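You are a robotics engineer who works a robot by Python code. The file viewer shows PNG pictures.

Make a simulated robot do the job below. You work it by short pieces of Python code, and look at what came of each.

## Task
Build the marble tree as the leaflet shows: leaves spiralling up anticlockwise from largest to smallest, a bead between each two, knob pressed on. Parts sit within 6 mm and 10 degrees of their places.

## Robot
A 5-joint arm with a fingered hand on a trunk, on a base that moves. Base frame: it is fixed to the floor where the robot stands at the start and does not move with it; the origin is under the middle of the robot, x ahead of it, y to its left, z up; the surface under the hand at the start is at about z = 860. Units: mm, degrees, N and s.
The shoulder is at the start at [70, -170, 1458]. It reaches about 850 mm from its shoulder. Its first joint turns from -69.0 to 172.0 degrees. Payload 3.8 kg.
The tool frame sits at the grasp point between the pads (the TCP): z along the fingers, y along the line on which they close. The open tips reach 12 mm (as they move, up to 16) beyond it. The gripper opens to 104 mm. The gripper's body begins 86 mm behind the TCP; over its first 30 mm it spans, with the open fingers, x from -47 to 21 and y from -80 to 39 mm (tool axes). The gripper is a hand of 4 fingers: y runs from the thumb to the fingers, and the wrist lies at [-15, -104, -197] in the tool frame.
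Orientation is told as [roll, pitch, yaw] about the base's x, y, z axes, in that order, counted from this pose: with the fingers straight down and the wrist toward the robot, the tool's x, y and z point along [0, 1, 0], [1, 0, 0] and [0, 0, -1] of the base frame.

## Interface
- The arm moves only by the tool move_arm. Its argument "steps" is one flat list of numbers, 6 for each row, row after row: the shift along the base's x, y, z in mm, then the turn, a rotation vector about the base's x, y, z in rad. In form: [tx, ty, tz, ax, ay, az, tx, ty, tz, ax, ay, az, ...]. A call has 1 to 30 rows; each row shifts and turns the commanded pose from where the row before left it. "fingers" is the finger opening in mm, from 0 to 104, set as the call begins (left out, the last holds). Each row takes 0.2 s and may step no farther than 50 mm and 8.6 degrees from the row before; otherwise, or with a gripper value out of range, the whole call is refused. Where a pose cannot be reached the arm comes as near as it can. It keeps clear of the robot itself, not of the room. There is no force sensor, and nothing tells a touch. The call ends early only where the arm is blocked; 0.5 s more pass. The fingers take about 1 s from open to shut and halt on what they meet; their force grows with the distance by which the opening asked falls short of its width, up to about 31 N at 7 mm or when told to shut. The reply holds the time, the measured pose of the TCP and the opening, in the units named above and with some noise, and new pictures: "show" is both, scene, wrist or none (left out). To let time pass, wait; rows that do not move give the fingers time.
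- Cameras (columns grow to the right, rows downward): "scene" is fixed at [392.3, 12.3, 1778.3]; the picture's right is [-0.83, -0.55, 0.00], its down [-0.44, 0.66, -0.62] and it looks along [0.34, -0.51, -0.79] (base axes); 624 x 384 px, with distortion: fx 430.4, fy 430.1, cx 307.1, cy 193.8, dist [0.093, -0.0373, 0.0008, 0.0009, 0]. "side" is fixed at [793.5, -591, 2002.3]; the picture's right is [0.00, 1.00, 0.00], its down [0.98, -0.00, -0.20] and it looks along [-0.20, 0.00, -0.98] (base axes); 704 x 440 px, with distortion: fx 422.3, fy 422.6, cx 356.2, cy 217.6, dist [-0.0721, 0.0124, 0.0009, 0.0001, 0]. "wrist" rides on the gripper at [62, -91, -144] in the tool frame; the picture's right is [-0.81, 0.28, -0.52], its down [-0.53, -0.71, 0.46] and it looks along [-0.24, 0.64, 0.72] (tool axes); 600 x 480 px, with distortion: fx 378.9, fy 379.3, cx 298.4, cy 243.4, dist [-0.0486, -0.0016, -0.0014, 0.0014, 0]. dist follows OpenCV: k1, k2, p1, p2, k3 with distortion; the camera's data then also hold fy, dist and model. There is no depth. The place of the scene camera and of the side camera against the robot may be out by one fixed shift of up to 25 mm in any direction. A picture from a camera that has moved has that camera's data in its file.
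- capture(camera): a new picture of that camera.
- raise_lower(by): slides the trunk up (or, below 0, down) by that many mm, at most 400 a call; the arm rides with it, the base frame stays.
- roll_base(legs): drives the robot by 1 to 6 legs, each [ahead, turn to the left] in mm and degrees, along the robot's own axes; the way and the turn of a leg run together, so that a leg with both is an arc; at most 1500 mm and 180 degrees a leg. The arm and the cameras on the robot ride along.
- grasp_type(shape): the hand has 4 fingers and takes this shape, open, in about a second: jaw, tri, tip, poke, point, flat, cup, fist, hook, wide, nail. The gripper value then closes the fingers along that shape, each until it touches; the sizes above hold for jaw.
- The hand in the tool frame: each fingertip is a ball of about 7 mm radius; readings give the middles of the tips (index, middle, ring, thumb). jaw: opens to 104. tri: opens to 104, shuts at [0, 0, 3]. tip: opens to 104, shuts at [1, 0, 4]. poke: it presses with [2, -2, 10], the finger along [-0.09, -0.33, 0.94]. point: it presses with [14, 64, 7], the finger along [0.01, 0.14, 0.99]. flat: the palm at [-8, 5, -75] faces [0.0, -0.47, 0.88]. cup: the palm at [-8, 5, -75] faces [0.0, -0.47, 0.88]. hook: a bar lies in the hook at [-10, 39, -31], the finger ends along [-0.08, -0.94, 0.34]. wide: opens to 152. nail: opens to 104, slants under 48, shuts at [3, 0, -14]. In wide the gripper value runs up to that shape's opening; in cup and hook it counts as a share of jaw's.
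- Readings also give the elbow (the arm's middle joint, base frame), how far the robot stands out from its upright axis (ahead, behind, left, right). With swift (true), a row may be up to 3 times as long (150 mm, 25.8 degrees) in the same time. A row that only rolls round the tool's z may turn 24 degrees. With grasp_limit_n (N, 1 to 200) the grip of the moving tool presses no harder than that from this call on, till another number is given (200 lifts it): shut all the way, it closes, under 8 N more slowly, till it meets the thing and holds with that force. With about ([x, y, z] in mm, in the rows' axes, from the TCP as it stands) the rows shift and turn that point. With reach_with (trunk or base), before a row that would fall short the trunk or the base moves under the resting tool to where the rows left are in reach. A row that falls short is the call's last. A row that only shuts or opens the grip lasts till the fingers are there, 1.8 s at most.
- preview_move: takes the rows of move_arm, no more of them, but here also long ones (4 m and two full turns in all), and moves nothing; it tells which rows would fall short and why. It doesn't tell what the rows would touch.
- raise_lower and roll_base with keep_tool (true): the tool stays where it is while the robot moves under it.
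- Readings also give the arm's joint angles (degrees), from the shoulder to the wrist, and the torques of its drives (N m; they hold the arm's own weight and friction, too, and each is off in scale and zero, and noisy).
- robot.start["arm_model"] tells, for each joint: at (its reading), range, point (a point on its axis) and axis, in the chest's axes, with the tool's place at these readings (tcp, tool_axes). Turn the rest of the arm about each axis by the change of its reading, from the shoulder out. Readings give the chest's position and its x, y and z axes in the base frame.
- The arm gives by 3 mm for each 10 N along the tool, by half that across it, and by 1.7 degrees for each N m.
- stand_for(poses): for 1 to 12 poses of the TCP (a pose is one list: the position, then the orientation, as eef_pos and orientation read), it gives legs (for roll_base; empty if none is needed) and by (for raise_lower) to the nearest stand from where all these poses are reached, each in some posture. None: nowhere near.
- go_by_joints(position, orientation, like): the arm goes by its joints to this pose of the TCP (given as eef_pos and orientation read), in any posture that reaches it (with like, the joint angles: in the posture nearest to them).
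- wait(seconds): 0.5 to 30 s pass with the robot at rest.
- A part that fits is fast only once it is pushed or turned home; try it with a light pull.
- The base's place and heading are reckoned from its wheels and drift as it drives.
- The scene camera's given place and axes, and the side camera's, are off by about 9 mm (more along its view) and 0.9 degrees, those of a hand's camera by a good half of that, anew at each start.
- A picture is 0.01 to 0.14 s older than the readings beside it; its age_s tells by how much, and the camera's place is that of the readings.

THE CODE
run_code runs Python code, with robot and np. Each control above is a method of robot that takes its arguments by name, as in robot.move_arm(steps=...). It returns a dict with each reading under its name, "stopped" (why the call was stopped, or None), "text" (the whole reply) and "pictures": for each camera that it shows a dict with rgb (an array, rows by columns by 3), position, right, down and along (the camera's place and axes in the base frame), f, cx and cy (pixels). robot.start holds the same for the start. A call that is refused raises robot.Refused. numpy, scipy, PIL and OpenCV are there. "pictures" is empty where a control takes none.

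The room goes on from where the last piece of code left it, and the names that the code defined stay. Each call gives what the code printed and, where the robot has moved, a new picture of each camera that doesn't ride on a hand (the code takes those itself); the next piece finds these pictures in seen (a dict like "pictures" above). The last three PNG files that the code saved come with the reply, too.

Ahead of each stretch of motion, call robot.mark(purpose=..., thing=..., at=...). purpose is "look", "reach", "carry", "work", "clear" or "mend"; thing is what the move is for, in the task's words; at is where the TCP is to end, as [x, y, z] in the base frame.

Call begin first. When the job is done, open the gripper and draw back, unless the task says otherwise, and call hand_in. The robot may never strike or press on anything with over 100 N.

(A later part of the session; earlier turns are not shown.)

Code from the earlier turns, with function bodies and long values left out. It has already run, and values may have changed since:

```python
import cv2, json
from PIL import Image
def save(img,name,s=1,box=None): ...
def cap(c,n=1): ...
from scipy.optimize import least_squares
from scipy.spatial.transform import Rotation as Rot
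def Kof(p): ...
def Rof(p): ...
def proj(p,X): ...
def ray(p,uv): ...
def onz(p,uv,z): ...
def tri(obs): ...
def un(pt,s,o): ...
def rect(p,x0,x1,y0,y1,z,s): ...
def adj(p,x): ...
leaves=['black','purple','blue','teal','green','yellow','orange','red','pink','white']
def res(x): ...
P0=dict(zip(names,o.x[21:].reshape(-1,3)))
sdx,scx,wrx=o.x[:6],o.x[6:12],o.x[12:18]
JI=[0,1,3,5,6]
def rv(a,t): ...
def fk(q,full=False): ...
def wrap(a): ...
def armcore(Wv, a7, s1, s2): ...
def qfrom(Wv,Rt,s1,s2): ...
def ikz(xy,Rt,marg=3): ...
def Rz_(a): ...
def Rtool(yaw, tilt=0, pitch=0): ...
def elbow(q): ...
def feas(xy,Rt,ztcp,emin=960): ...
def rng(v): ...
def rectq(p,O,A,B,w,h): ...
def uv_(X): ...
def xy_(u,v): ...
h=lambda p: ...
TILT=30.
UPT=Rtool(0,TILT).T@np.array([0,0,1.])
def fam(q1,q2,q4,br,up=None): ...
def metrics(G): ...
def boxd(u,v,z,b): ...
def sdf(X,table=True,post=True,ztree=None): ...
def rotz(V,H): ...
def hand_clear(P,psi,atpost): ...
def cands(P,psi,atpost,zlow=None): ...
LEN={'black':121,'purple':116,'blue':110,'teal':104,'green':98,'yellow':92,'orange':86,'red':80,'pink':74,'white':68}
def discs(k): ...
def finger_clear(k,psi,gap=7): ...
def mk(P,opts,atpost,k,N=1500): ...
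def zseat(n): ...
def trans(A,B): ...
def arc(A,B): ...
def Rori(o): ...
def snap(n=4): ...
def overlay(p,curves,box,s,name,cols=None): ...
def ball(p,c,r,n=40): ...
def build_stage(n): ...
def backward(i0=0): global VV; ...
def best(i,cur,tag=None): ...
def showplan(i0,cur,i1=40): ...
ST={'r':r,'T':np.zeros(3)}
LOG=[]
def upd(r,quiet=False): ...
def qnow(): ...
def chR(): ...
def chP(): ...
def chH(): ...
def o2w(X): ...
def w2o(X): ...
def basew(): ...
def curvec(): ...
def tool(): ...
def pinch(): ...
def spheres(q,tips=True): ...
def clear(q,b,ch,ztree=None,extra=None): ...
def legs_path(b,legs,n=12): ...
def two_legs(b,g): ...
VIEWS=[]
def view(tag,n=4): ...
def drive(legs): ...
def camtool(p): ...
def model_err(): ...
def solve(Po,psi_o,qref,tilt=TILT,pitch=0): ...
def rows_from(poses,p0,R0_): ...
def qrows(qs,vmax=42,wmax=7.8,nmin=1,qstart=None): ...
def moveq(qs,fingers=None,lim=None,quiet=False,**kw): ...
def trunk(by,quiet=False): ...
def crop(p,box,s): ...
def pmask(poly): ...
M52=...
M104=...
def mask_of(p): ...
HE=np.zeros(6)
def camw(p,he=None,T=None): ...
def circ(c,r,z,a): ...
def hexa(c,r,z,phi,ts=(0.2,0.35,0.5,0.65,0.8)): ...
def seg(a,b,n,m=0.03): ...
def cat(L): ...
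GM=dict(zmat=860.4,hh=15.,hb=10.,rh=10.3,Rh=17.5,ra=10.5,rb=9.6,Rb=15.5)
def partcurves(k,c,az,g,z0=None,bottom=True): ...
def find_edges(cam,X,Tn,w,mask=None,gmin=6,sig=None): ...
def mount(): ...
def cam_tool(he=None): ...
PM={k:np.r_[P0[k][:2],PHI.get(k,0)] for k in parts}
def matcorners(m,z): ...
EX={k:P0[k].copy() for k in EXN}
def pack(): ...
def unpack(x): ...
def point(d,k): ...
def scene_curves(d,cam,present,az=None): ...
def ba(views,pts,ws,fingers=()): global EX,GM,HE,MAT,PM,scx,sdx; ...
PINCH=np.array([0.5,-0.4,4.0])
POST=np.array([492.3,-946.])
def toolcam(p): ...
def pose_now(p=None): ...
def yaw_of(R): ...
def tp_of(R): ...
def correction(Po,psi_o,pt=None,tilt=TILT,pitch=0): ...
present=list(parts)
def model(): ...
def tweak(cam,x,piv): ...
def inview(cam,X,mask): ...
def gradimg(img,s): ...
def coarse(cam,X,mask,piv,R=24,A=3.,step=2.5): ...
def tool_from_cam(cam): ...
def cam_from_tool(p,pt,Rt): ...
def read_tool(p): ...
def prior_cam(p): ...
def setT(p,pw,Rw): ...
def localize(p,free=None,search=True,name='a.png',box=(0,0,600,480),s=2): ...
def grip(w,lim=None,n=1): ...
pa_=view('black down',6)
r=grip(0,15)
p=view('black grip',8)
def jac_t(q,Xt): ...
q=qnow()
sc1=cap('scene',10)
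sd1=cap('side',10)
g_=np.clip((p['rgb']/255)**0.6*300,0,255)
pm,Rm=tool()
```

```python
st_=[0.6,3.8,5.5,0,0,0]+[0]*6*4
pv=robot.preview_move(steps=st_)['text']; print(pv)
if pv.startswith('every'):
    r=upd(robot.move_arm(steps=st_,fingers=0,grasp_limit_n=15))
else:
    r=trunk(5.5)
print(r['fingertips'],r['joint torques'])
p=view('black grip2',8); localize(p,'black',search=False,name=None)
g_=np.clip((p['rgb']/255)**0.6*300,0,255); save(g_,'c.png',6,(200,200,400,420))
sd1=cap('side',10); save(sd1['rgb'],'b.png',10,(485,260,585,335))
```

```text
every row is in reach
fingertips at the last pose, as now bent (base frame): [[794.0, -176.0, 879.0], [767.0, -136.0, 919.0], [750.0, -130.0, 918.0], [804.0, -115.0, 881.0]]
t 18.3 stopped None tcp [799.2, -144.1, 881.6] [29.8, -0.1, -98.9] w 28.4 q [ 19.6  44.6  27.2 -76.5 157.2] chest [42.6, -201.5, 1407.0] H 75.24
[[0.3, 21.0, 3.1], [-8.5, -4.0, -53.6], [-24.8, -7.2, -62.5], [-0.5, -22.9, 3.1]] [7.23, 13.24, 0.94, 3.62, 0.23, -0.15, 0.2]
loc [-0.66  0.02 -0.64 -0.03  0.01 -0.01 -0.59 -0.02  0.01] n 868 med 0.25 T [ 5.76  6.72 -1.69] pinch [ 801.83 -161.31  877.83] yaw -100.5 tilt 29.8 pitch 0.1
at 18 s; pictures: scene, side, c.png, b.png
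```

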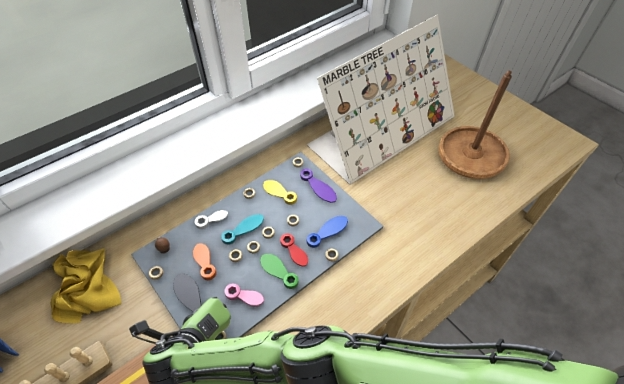

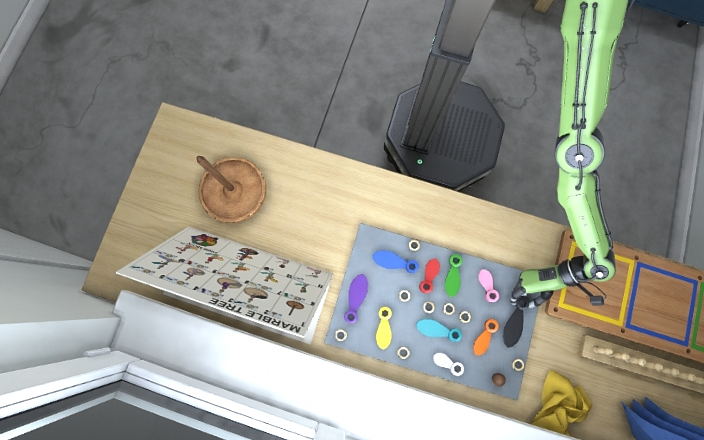

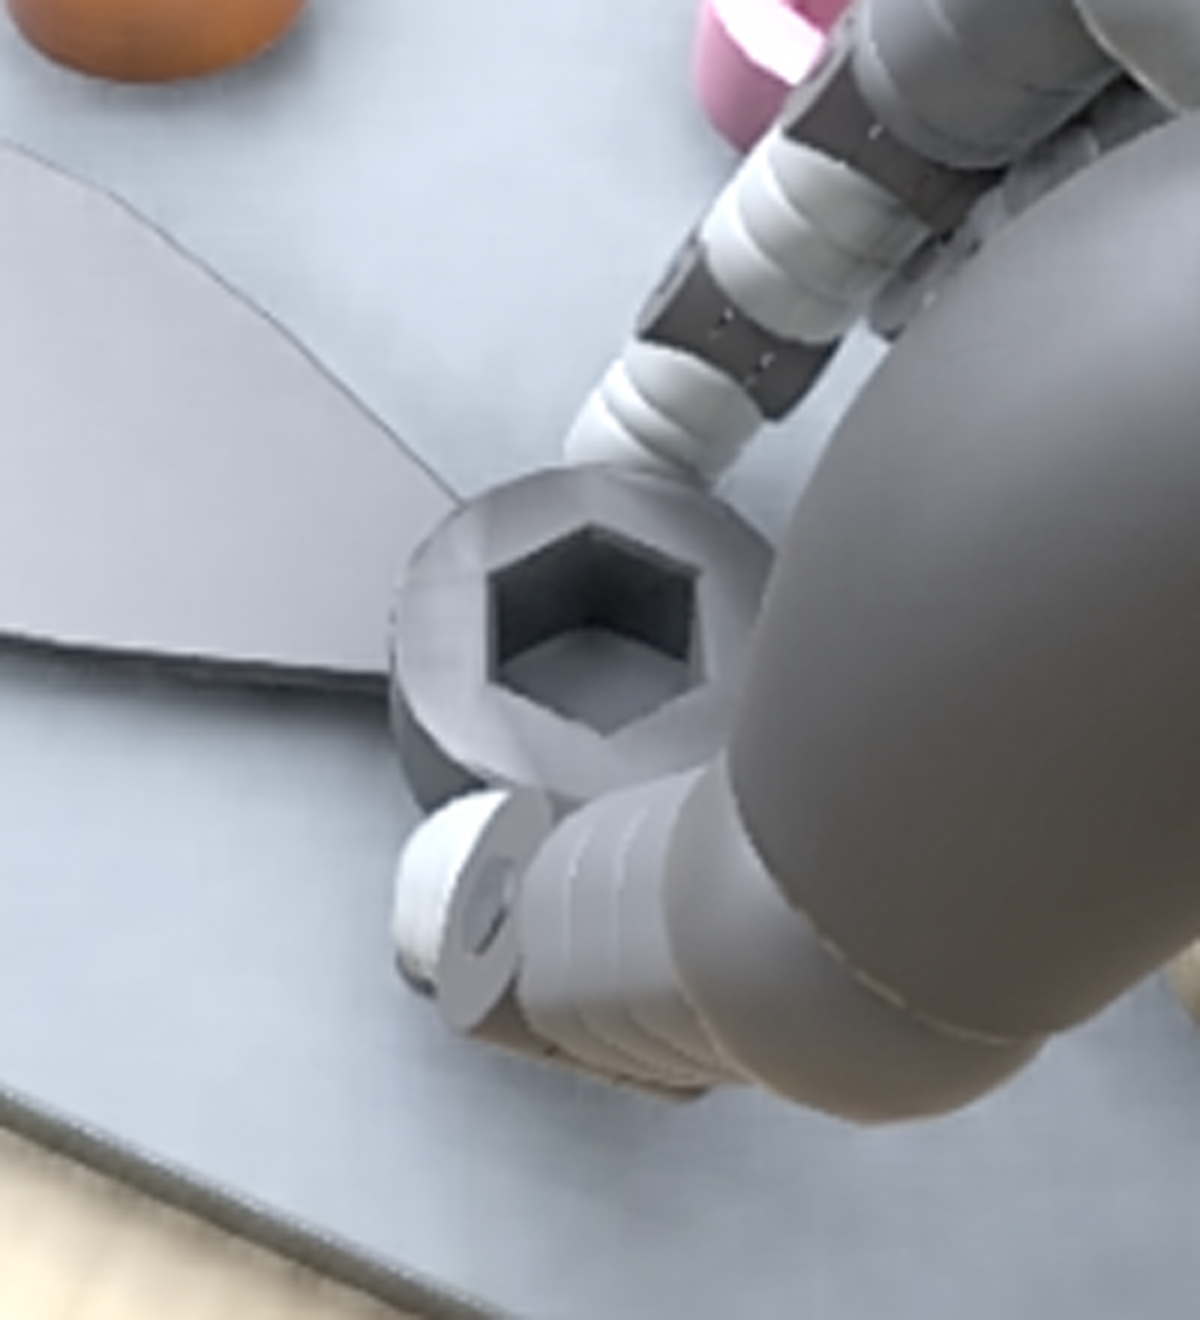

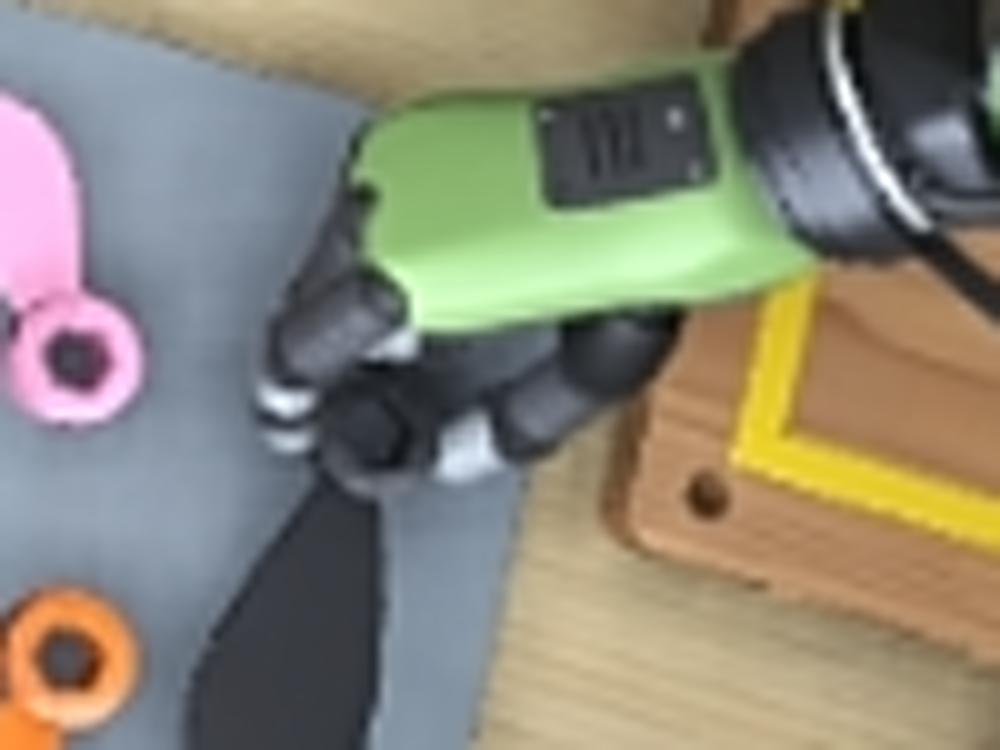

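```python
vgrip=p; pw,Rw=p['toolw']; old=pw+Rw@PINCH
yh=Rw[:,1]; xh=np.cross([0,0,1.],yh); hub=np.r_[PM['black'][:2],old[2]]
print('hub rel pinch x',(hub-old)@xh,'y',(hub-old)@yh)
shift=0.5*xh+((hub-old)@yh+0.3)*yh+np.array([0,0,-6.5])   # where the pinch really is
HE[:3]+=Rof(p['cam'])@(-shift); print(HE)
DZW=6.5; GM['zmat']+=DZW
for k in EX: EX[k]=EX[k]+[0,0,DZW]
for k in P0: P0[k]=P0[k]+[0,0,DZW]
sdx[2]+=DZW; scx[2]+=DZW
ZMAT=GM['zmat']; ZTIP=EX['tip'][2]; ZFOOT=EX['foot'][2]; print(ZMAT,ZTIP,ZFOOT)
localize(vgrip,'black',search=False,name=None); print(vgrip['dz'])
_sdf0=sdf
def sdf(X,table=True,post=True,ztree=None):
    X=np.array(X,float); Y=X-[0,0,10.]; d=_sdf0(Y,table,False)
    if post:
        r=np.hypot(X[...,0]-POST[0],X[...,1]-POST[1]); d=np.minimum(d,np.hypot(np.maximum(r-9,0),np.maximum(X[...,2]-ZTIP,0)))
        if ztree is not None: d=np.minimum(d,np.hypot(np.maximum(r-122,0),np.maximum(X[...,2]-ztree,0)))
    return d
robot.mark(purpose="carry",thing="largest leaf (black)",at=[492,-946,912])
present.remove('black')
r=trunk(1485-chP()[2]); print(r['fingertips'],r['trunk travel left (down, up)'])
p=view('black lifted',10); save(p['rgb'],'a.png',2)
Image.fromarray(np.hstack([crop(vgrip,(90,190,360,400),3),crop(p,(90,190,360,400),3)])).save('b.png')
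```

```text
hub rel pinch x -0.7007258329825046 y 4.838317259345285
[ 2.34  0.7  -8.42  0.56  0.45  0.06]
870.3526983022458 1152.6806197335295 899.8819310506524
loc [-0.51 -5.19 -0.56 -0.03  0.01 -0.    1.42 -8.01  0.36] n 855 med 0.25 T [ 5.25  1.54 -1.69] pinch [ 801.32 -166.5   877.9 ] yaw -100.5 tilt 29.8 pitch 0.1
-0.5615587510877731
t 19.8 stopped None tcp [798.0, -144.3, 960.5] [29.8, 0.0, -98.9] w 28.4 q [ 19.6  44.5  27.1 -76.3 157.3] chest [43.3, -200.5, 1486.8] H 75.25
[[0.3, 21.0, 3.1], [-8.2, -3.5, -58.1], [-24.8, -4.8, -65.6], [-0.5, -22.9, 3.1]] [-938.0, 2.0]
at 20 s; pictures: scene, side, a.png, b.png
```

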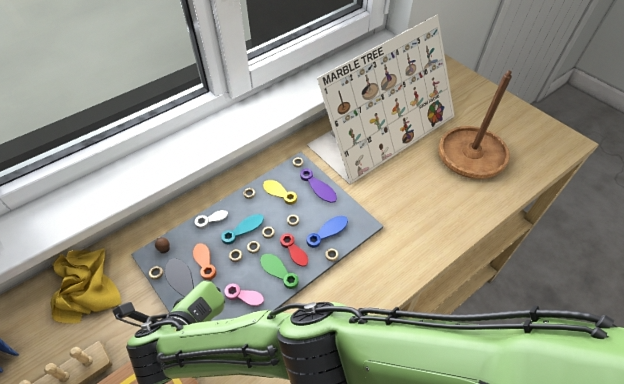

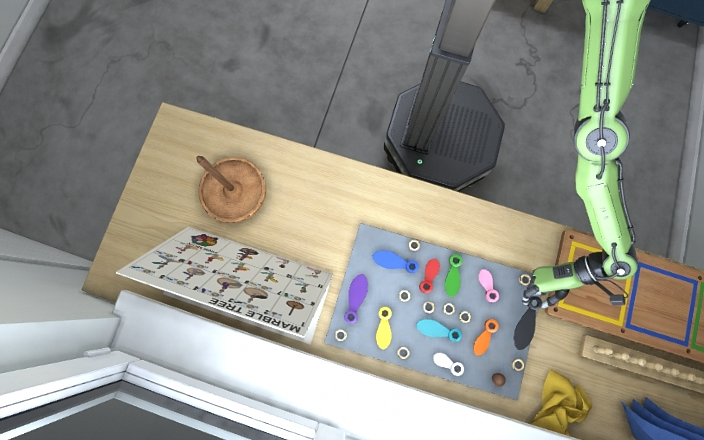

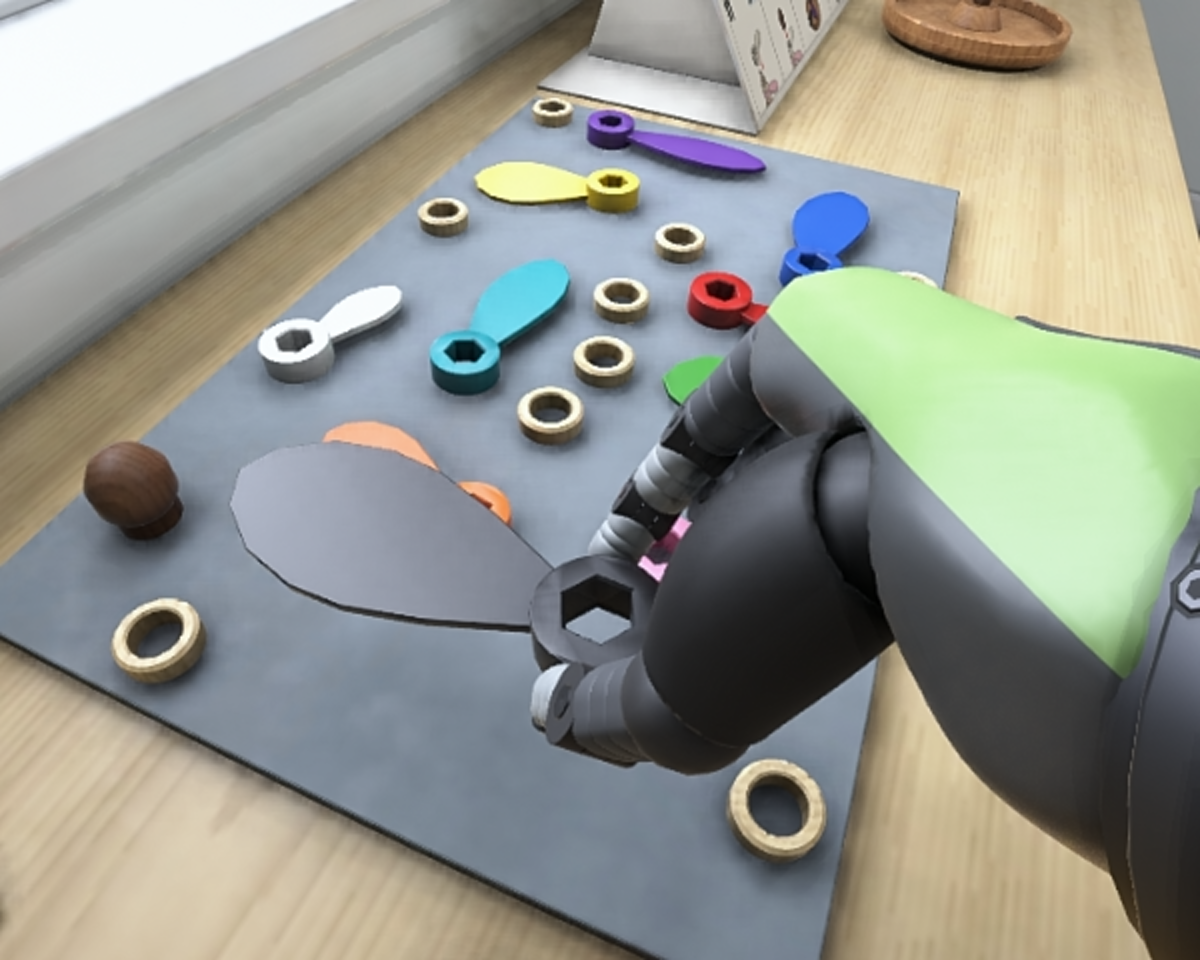

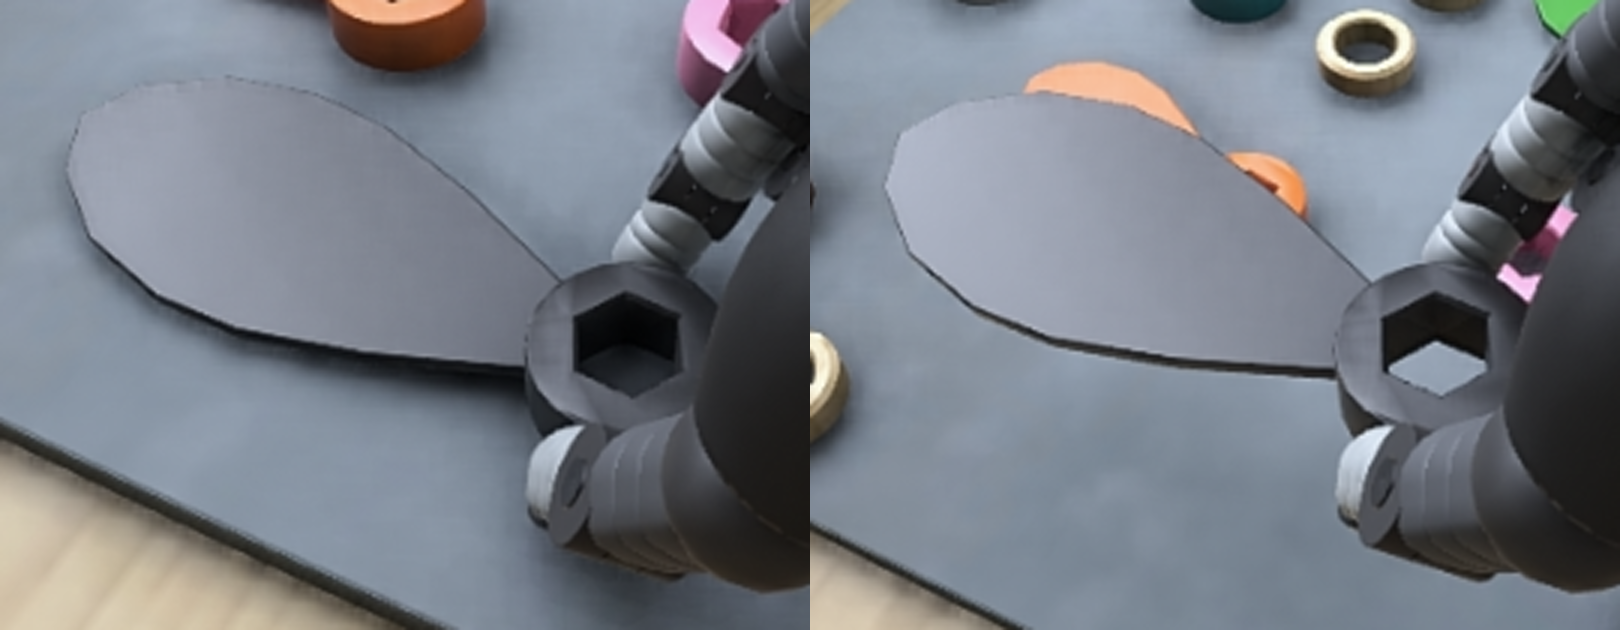

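```python
vl=p
g_=np.clip((vl['rgb']/255)**0.6*300,0,255); save(g_,'a.png',14,(255,265,340,345))
RG0=Rtool(0,TILT)   # 'grip frame': level frame with origin at the pinch, x along the closing line (to the index), y toward the post side
def cam_grip(p):
    return cam_from_tool(p,-RG0@PINCH,RG0)
cg=cam_grip(vl); print(cg['position'])
def rectz(cam,c,z,half,s,gam=1):
    xs=np.arange(half,-half,-1/s); Y,X=np.meshgrid(xs+c[1],xs+c[0]); uv=proj(cam,np.c_[X.ravel(),Y.ravel(),np.full(X.size,z)])
    im=cv2.remap(cam['rgb'].astype(np.float32),uv[:,0].reshape(X.shape).astype(np.float32),uv[:,1].reshape(X.shape).astype(np.float32),cv2.INTER_CUBIC)
    return np.clip((np.clip(im,0,255)/255)**gam*255,0,255)
save(rectz(cg,(10,55),-2,80,7),'b.png')
save(vl['rgb'],'c.png',7,(105,205,300,330))
```

```text
[-96.33 -22.92 165.48]
at 20 s; pictures: a.png, b.png, c.png
```

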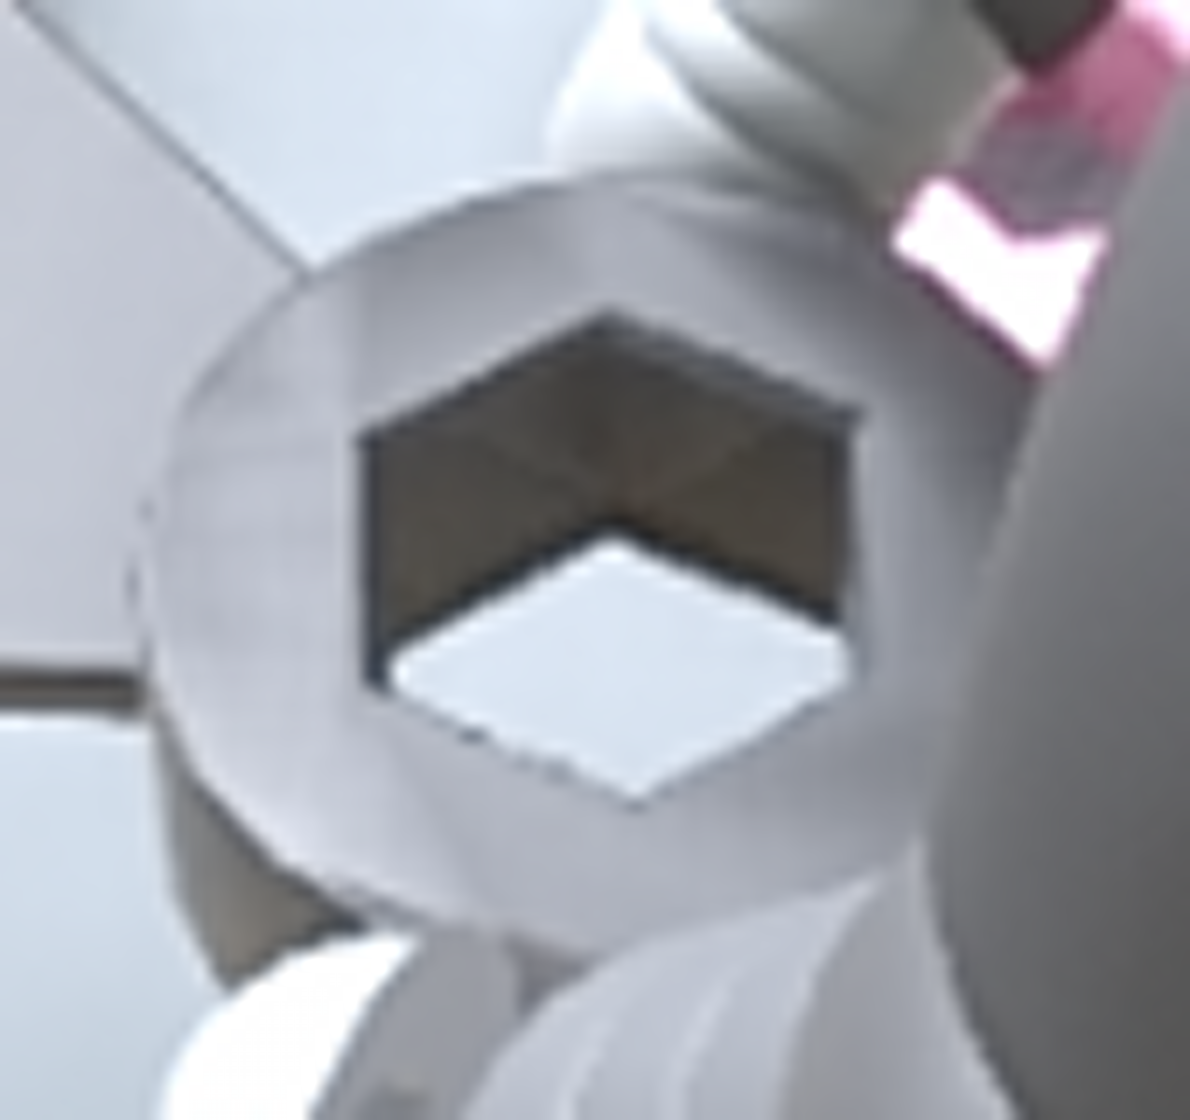

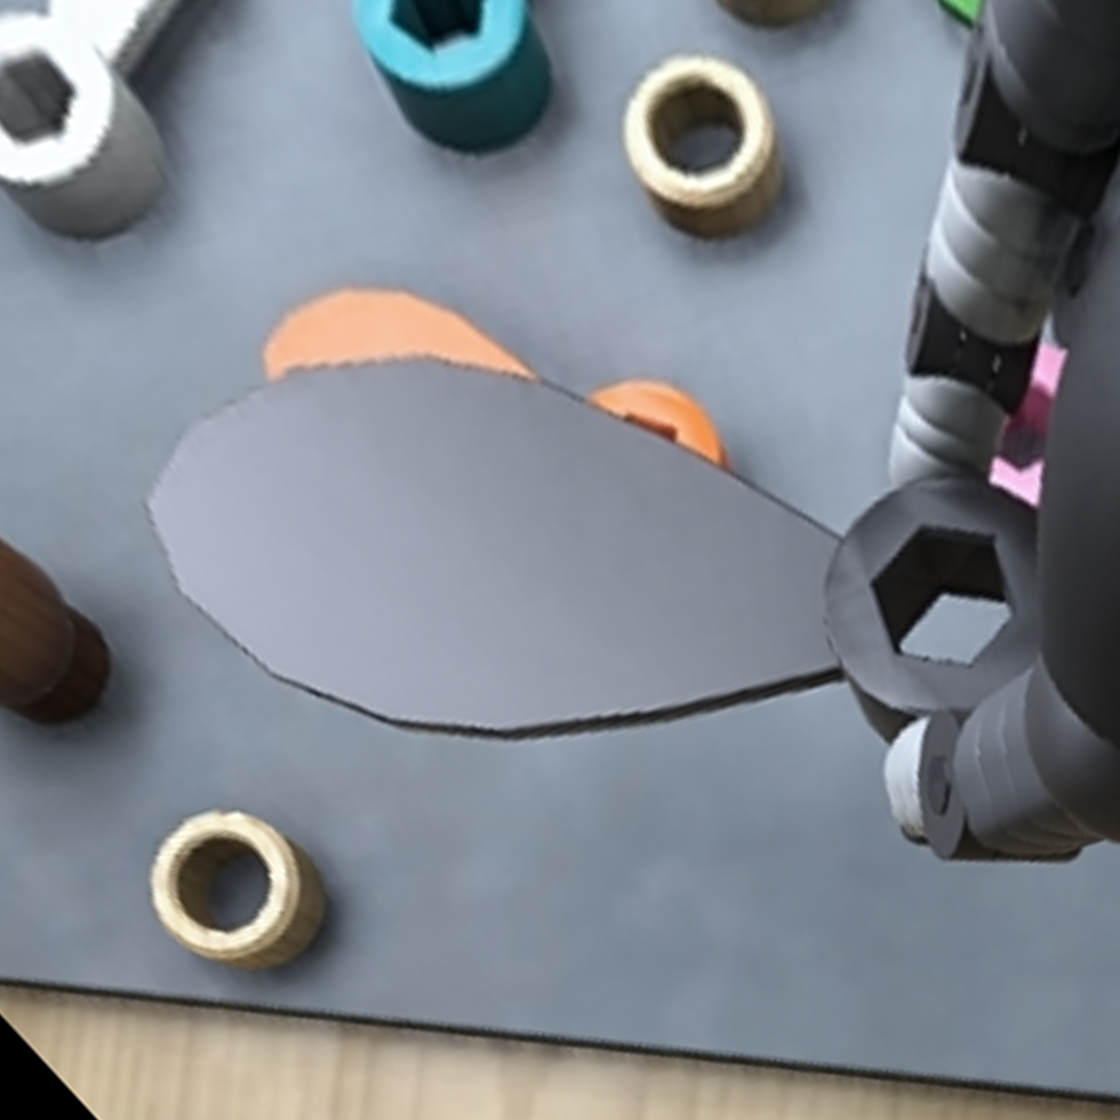

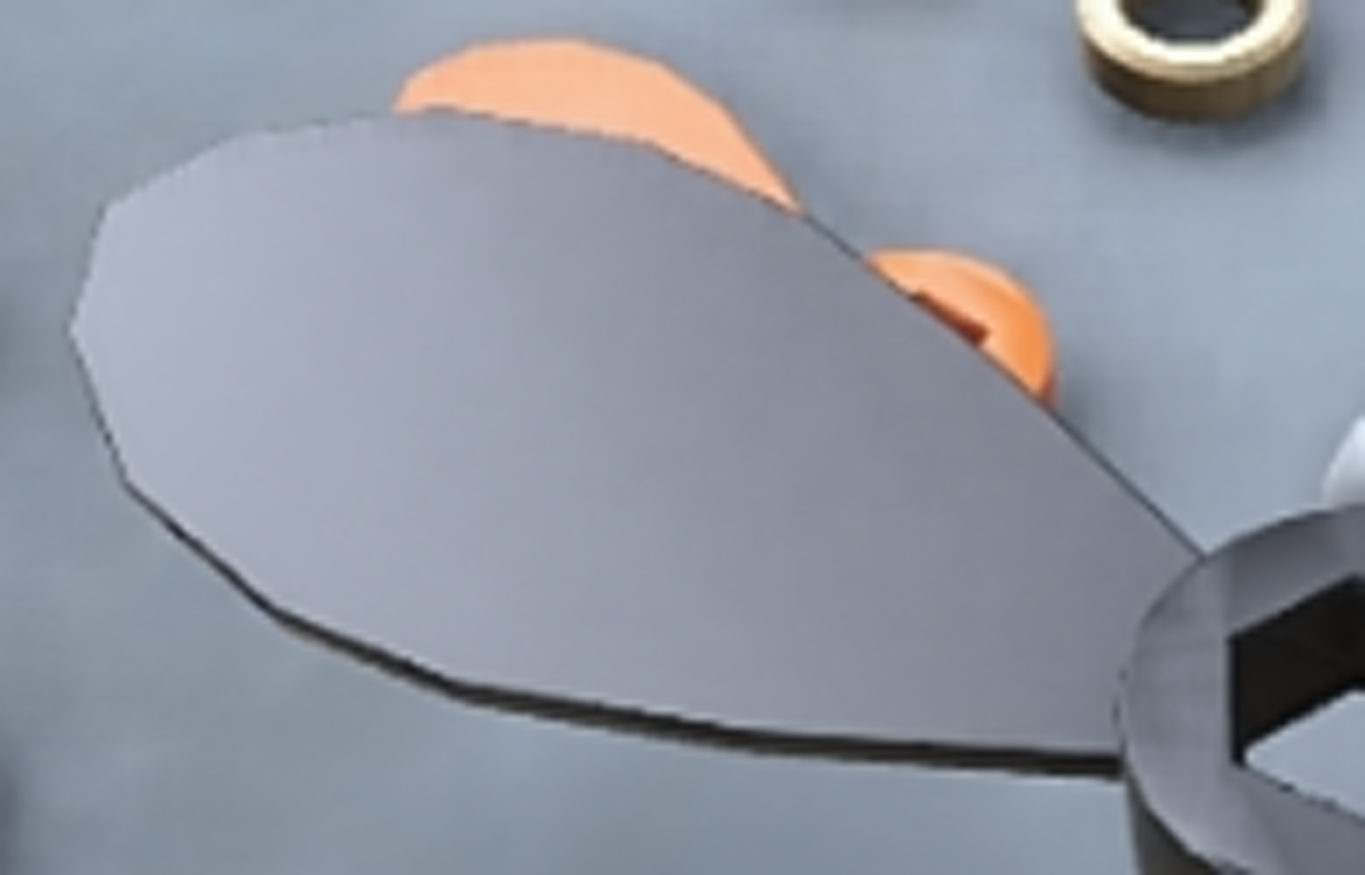

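```python
M30=pmask([(1200,340),(1020,312),(850,262),(785,282),(740,335),(680,400),(620,490),(588,548),(640,560),(660,590),(645,650),(600,668),(550,662),(530,685),(535,730),(560,750),(700,778),(760,750),(890,660),(960,780),(1100,870),(1140,960),(1200,960)])
M30s=cv2.erode(M30.astype(np.uint8),np.ones((5,5)))>0
def mask_of(p): return p.get('mask',M104 if p['r']['grip_width']>80 else (M52 if p['r']['grip_width']>38 else M30s))
# leaf frame: origin at the hub's middle, x along the blade
LG=dict(rh=9.95,ri=9.3,c=0.6,Rh=16.7,hh=14.0,zb=1.5,bp=0.,br=0.)
BX=np.array([14,38,62,80,96,110,118.,121]); BW=np.array([8,17,24,26,24,18,9.,0])
def leafR(a): return Rot.from_euler('ZYX',a,degrees=True).as_matrix()   # yaw, pitch (tip down +), roll
def leaf_curves(cl,g,bx=None,bw=None):
    """cl: camera position in the leaf frame; returns points, tangents in the leaf frame"""
    az=np.degrees(np.arctan2(cl[1],cl[0])); h=g['hh']/2; L=[]; o=np.zeros(2)
    X,T=hexa(o,g['rh'],h,0,np.linspace(.15,.85,7)); L.append((X,T))
    X,T=hexa(o,g['ri'],-h+g['c'],0,np.linspace(.15,.85,7)); X0,_=hexa(o,9.3,-6.4,0,np.linspace(.15,.85,7))
    Y=X0+(cl-X0)*((7-X0[:,2])/(cl[2]-X0[:,2]))[:,None]; nn=np.radians(30+60*np.arange(6)); vis=(Y[:,:2]@np.array([np.cos(nn),np.sin(nn)])).max(1)<7.4
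    L.append((X[vis],T[vis])); L.append(circ(o,g['Rh'],h,np.linspace(40,320,36))); L.append(circ(o,g['Rh'],-h,az+np.linspace(-80,80,14)))
    e=np.degrees(np.arccos(16.7/max(np.hypot(cl[0],cl[1]),20)))
    for s in(1,-1):
        if abs(wrap(az+s*e))>45: a=np.radians(az+s*e); b=g['Rh']*np.array([np.cos(a),np.sin(a)]); L.append(seg([*b,-h],[*b,h],5,0.2))
    n=sum(len(l[0]) for l in L)
    if bx is not None:
        Rb=leafR([0,g['bp'],g['br']])
        for s in(1,-1):
            V=np.c_[bx,s*bw,0*bx]@Rb.T+[0,0,g['zb']]
            for i in range(len(bx)-1): L.append(seg(V[i],V[i+1],6,0.3 if i==0 else 0.12))
    X,T=cat(L); return X,T,n
def leaf_pts(cam,pose,cl,g,bx=None,bw=None):
    X,T,n=leaf_curves(cl,g,bx,bw); R=leafR(pose[3:]); return pose[:3]+X@R.T,T@R.T,n
def cl_of(cam,pose): return leafR(pose[3:]).T@(cam['position']-pose[:3])
# vertex fit first (lifted view)
tipuv=un((71,327),7,(105,205)); farv=[un(v,7,(105,205)) for v in[(107,207),(232,137),(435,108),(650,145)]]; nearv=[un(v,7,(105,205)) for v in[(127,485),(272,605),(455,683),(750,733)]]
def hubfit(cam,pose,g,mask,ws=(4,2.5,1.5,1.2),zs=0.3,free=()):
    x=np.r_[pose,[g[k] for k in free]]; x0=x.copy()
    G=lambda x:{**g,**dict(zip(free,x[6:]))}
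    for w in ws:
        cl=cl_of(cam,x[:6]); X,T,_=leaf_pts(cam,x[:6],cl,G(x)); e,n,ok=find_edges(cam,X,T,w,mask,gmin=4)
        f=lambda x:np.r_[(((proj(cam,leaf_pts(cam,x[:6],cl,G(x))[0])-e)*n).sum(1)/0.4)[ok],(x-x0)/np.r_[5,5,zs,10,6,6,[0.5]*len(free)]]
        o=least_squares(f,x,loss='cauchy'); x=o.x
    return x,np.sqrt(np.diag(np.linalg.inv(o.jac.T@o.jac))),leaf_pts(cam,x[:6],cl,G(x))[0]
x,sg,X=hubfit(cg,np.array([0,0,-0.5,81,4,0.]),LG,M30s,free=('rh','ri','Rh')); print(x,sg)
q=dict(vl); q['rgb']=g_; overlay(q,[proj(cg,X)],(255,265,340,345),12,'a.png')
for v in VIEWS[3:8]:
    v['T']=ST['T']; ST['T']=np.array([5.3,1.6,-1.7]); localize(v,search=False,name=None)
    if v['tag']=='black lifted': continue
    x2,sg,X=hubfit(v['cam'],np.array([800.8,-165.9,ZMAT+7.5,-20,2,0.]),LG,mask_of(v),free=('rh','ri','Rh')); print(v['tag'],x2,sg)
def fv(y):
    R=leafR([y[0],y[1],y[2]]); o_=x[:3]+[0,0,y[3]]; r=[proj(cg,o_+R@[y[4],0,0])[0]-tipuv]
    for i in range(4):
        r+=[proj(cg,o_+R@[y[5+i],-y[9+i],0])[0]-farv[i],proj(cg,o_+R@[y[5+i],y[9+i],0])[0]-nearv[i]]
    return np.r_[np.concatenate(r),(y[3]-1.5)/2]
o=least_squares(fv,[81,4,0,1.5,121,118,110,95,75,9,18,24,26]); print(o.x,o.fun)
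```

```text
[-0.3  -1.46 -0.49 79.18  4.13  1.78 10.35  9.64 16.86] [0.21 0.11 0.3  0.91 0.63 0.9  0.11 0.34 0.13]
loc [ 0.88  0.51 -1.11  0.02  0.07 -0.05  0.    0.    0.  ] n 816 med 0.25 T [ 6.33  2.8  -1.75] pinch [ 800.82 -170.11  878.61] yaw -100.4 tilt 30.0 pitch -0.2
black low [ 800.42 -165.39  877.86  -20.97    1.63    3.06   10.52    9.93   16.81] [0.08 0.2  0.3  0.92 0.55 0.69 0.09 0.26 0.11]
loc [ 0.21 -0.17 -0.71 -0.11 -0.02 -0.08  0.    0.    0.  ] n 814 med 0.27 T [ 5.74  2.49 -1.78] pinch [ 799.59 -169.81  876.92] yaw -100.5 tilt 29.9 pitch -0.1
black down [ 800.53 -165.4   877.87  -21.02    1.87    2.17   10.44    9.75   16.69] [0.07 0.19 0.3  0.89 0.49 0.64 0.08 0.23 0.1 ]
loc [ 0.67  0.04 -0.57 -0.01  0.02  0.02  0.    0.    0.  ] n 824 med 0.25 T [ 5.91  1.35 -1.68] pinch [ 800.29 -169.52  877.28] yaw -100.5 tilt 30.0 pitch 0.0
black grip [ 800.44 -165.42  877.86  -21.16    1.56    2.63   10.47    9.84   16.74] [0.07 0.19 0.3  0.89 0.51 0.65 0.08 0.23 0.1 ]
loc [-0.01  0.07 -0.58 -0.04  0.01  0.01  0.    0.    0.  ] n 845 med 0.25 T [ 5.26  1.54 -1.69] pinch [ 801.33 -166.5   877.88] yaw -100.5 tilt 29.8 pitch 0.1
black grip2 [ 799.93 -165.51  877.86  -21.77    1.59    2.24   10.47    9.68   16.8 ] [0.09 0.22 0.3  0.91 0.64 0.89 0.1  0.33 0.13]
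loc [ 0.02  0.28 -1.1   0.04  0.11  0.01  0.    0.    0.  ] n 777 med 0.21 T [ 5.28  1.71 -1.69] pinch [ 800.65 -166.2   955.93] yaw -100.5 tilt 29.7 pitch 0.0
[ 61.21  38.96 -64.57  17.75 517.63 456.54 330.03 216.15 122.95  29.28  40.04  38.74  31.47] [ 0.08 -0.33 -0.31 -1.51  1.02 -1.67 -0.34 -0.95  0.81 -1.1  -2.88  1.6   2.31  1.14  2.54  2.73 -3.95  3.45  8.13]
at 20 s; pictures: a.png
```

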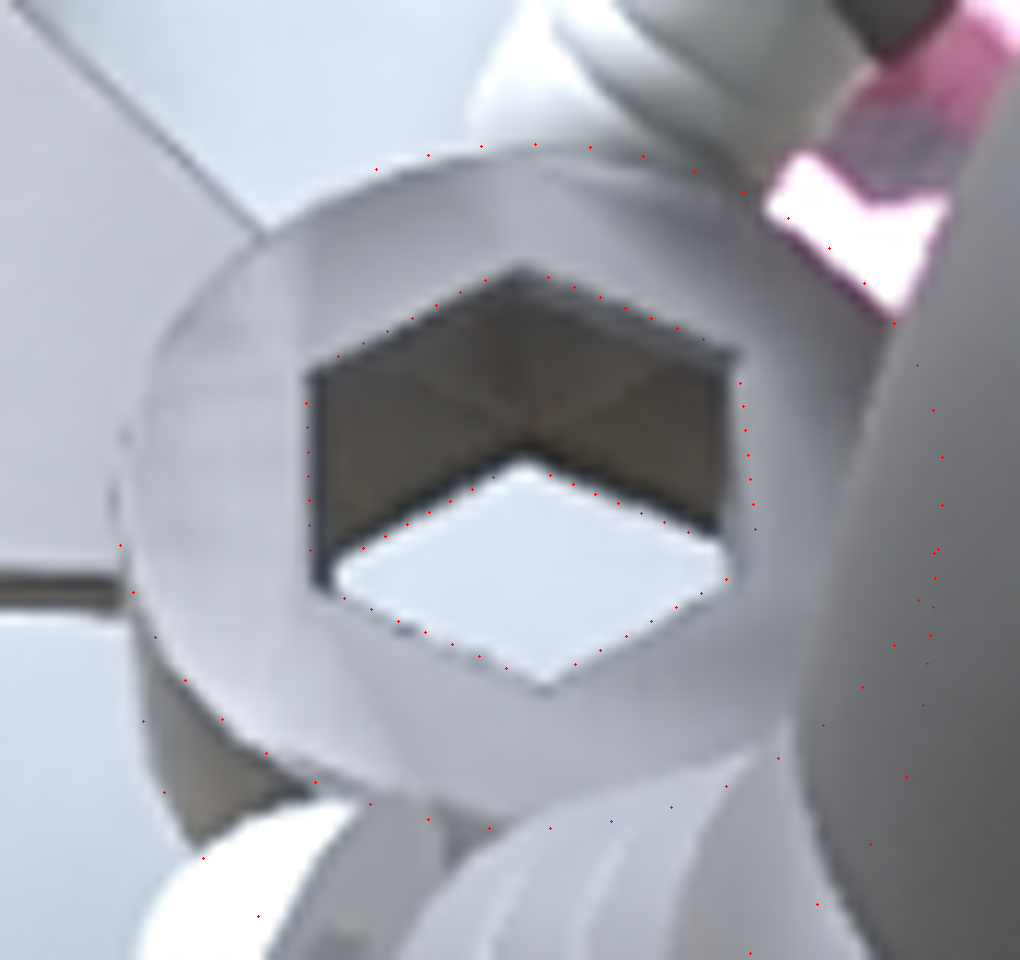

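```python
HP={'pose':x[:6].copy()}; LG.update(rh=10.45,ri=9.75,Rh=16.8)
def held_spheres(k,pose=None):
    pose=HP['pose'] if pose is None else pose
    if k in leaves:
        L=LEN[k]; Xg=np.array([[0,0,0],[0.35*L,0,0],[0.6*L,0,0],[0.8*L,0,0]])@leafR(pose[3:]).T+pose[:3]; rr=[18,18,24,24]
    else: Xg=np.zeros((1,3)); rr=[17]
    return np.c_[Xg@RG0+PINCH,rr]
def path_clear(qs,b,ch,ztree=None,extra=None,qstart=None):
    rows,qk=qrows(qs,qstart=qstart); return min(clear(q,b,ch,ztree,extra) for q in qk)
def path_lean(qs):
    rows,qk=qrows(qs); return max(np.degrees(np.arccos((fk(q)[1]@UPT)[2])) for q in qk)
def base_goal(g,Pw,psi):
    """stand of candidate g re-aimed so that its posture puts the pinch at Pw, yaw psi"""
    pf,Rf=fk(g[4:9]); H=wrap(psi-yaw_of(Rf)); return np.r_[np.array(Pw[:2])-rotz((pf+Rf@PINCH)[:2],H),H]
g=best(1,curvec(),110); print(g,arc(basew(),g))
ex=held_spheres('black'); print(path_clear([g[4:9]],basew(),chP()[2],extra=ex),path_lean([g[4:9]]))
rows,qk=qrows([g[4:9]]); print(len(rows)); print(np.array([np.r_[uv_(o2w(rotz(fk(q)[0],chH())+chP()))[0],np.degrees(np.arccos((fk(q)[1]@UPT)[2]))] for q in qk]).round())
```

```text
[-229.47 -963.35   66.82 1189.59  -47.     90.     35.5    73.47  114.59   60.    110.      4.22  303.33 -655.38 -290.59] (np.float64(-810.8840296448794), np.float64(-6.744211971867514), np.float64(-2.674211741478757))
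41.75962302061987 17.505609631199984
25
[[ 824.   73.  963.    1.]
 [ 851.   67.  970.    3.]
 [ 882.   63.  982.    6.]
 [ 908.   62.  996.    9.]
 [ 930.   63. 1012.   11.]
 [ 947.   66. 1029.   13.]
 [ 960.   72. 1046.   14.]
 [ 969.   78. 1063.   15.]
 [ 975.   87. 1079.   16.]
 [ 976.   95. 1094.   17.]
 [ 974.  105. 1108.   17.]
 [ 968.  114. 1121.   18.]
 [ 960.  123. 1133.   17.]
 [ 949.  131. 1143.   17.]
 [ 936.  139. 1152.   17.]
 [ 920.  145. 1159.   16.]
 [ 903.  150. 1166.   15.]
 [ 884.  153. 1171.   14.]
 [ 864.  154. 1176.   12.]
 [ 843.  153. 1180.   10.]
 [ 821.  151. 1185.    8.]
 [ 799.  146. 1189.    6.]
 [ 778.  140. 1194.    3.]
 [ 761.  133. 1198.    1.]
 [ 755.  131. 1199.    0.]]
at 20 s; pictures: none, as the robot has not moved
```

```python
G1=g
moveq([g[4:9]],fingers=0,lim=25); print(ST['r']['fingertips'])
def inhand(p,name=None,free=(),pose=None):
    cg=cam_grip(p); x,sg,X=hubfit(cg,HP['pose'] if pose is None else pose,LG,M30s,free=free,ws=(3,2,1.5,1.2)); HP['pose']=x[:6]; print('in hand',x,sg[3:6])
    if name:
        q=dict(p); q['rgb']=np.clip((p['rgb']/255)**0.7*280,0,255); overlay(q,[proj(cg,X)],(250,260,345,350),9,name)
    return x
p=view('black carry',10); inhand(p,'b.png')
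Image.fromarray(np.hstack([crop(vl,(90,190,360,400),3),crop(p,(90,190,360,400),3)])).save('a.png')
```

```text
t 25.4 stopped None tcp [756.9, -76.8, 1199.2] [30.2, 0.1, 68.3] w 27.4 q [-47.   90.   35.4  73.6 114.8] chest [43.1, -200.6, 1486.8] H 75.24
[[0.2, 19.3, 3.6], [-9.0, -2.1, -58.9], [-24.8, -4.0, -65.7], [1.1, -21.9, 3.1]]
in hand [-0.23 -2.   -0.44 77.17  6.33  1.13] [0.96 0.42 0.36]
at 25 s; pictures: scene, side, b.png, a.png
```

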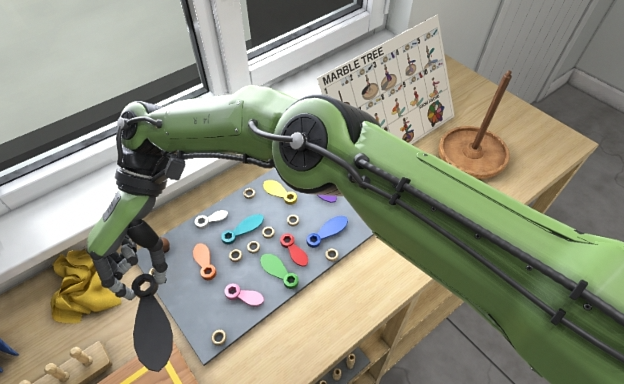

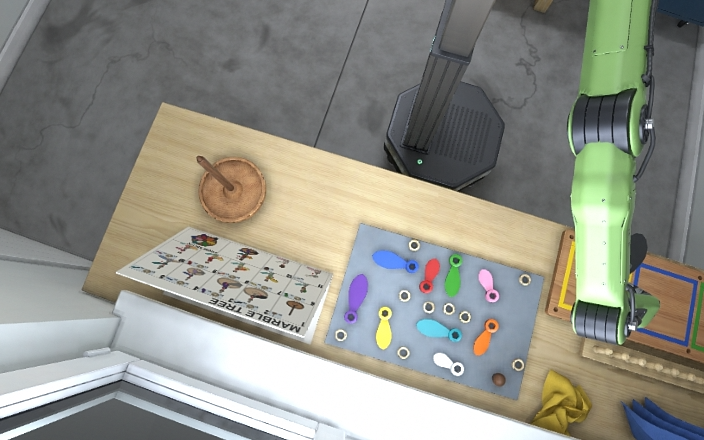

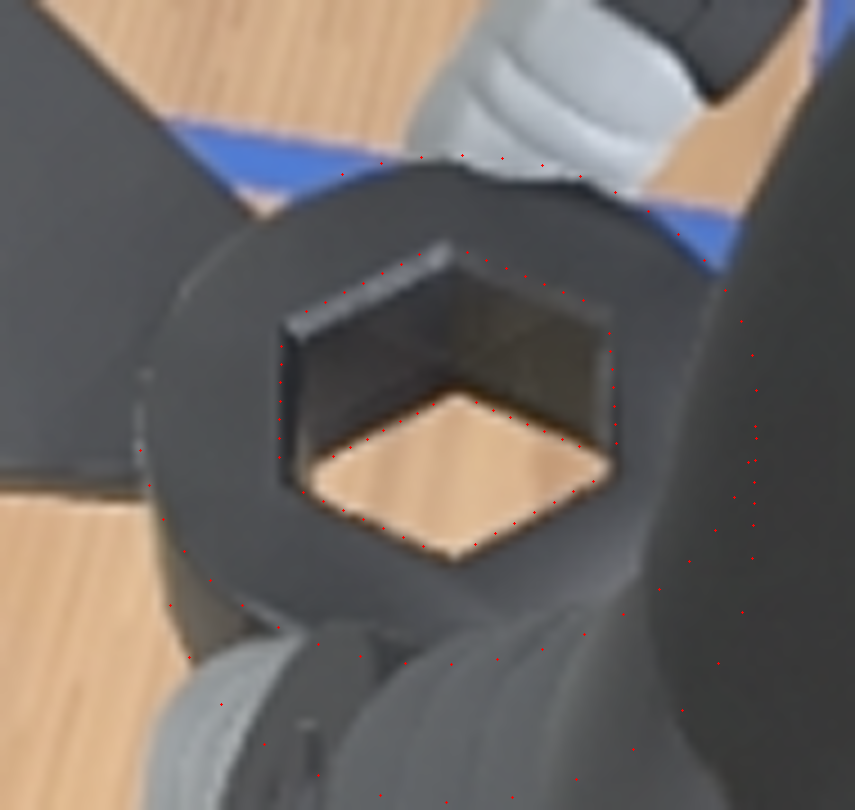

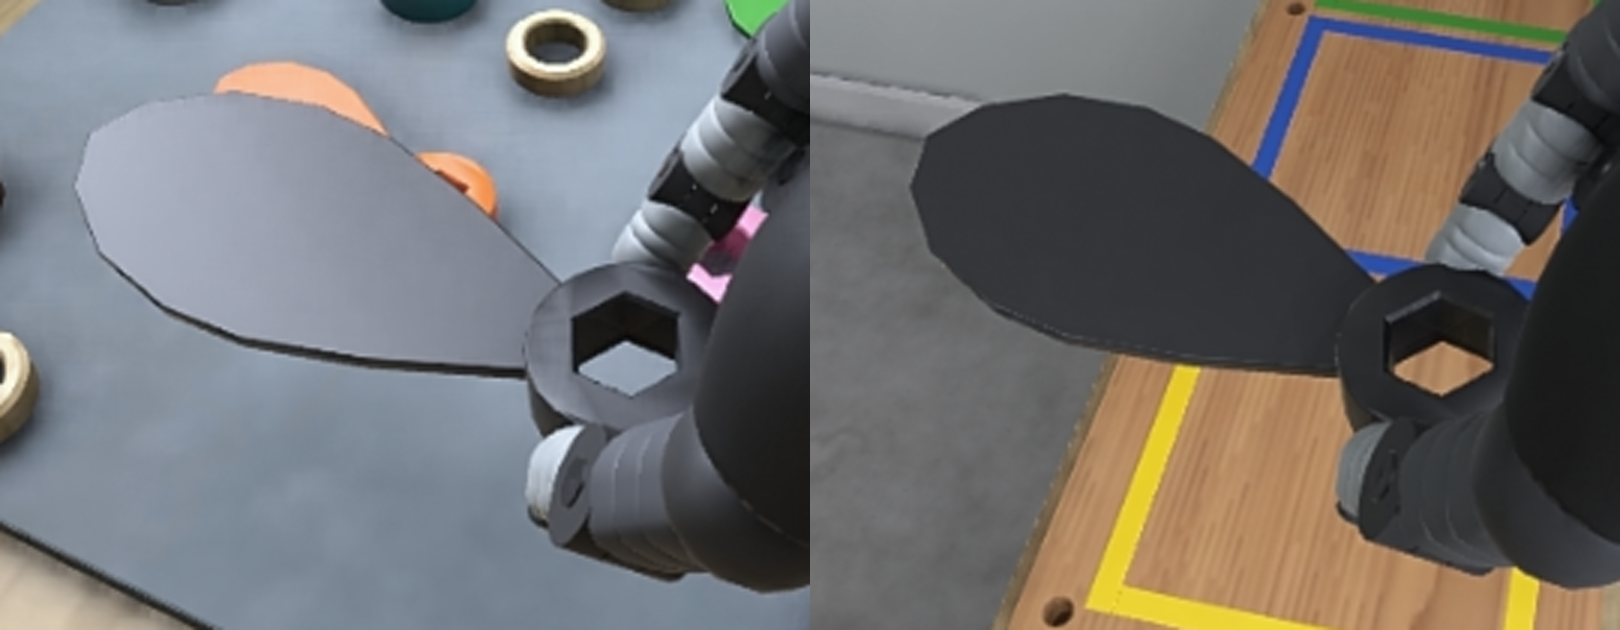

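```python
vc=p
save(np.clip((p['rgb']/255)**0.7*280,0,255),'a.png',7,(110,210,300,330))
save(np.clip((vgrip['rgb']/255)**1.5*400,0,255),'b.png',7,(100,205,290,325))
```

```text
at 25 s; pictures: a.png, b.png
```

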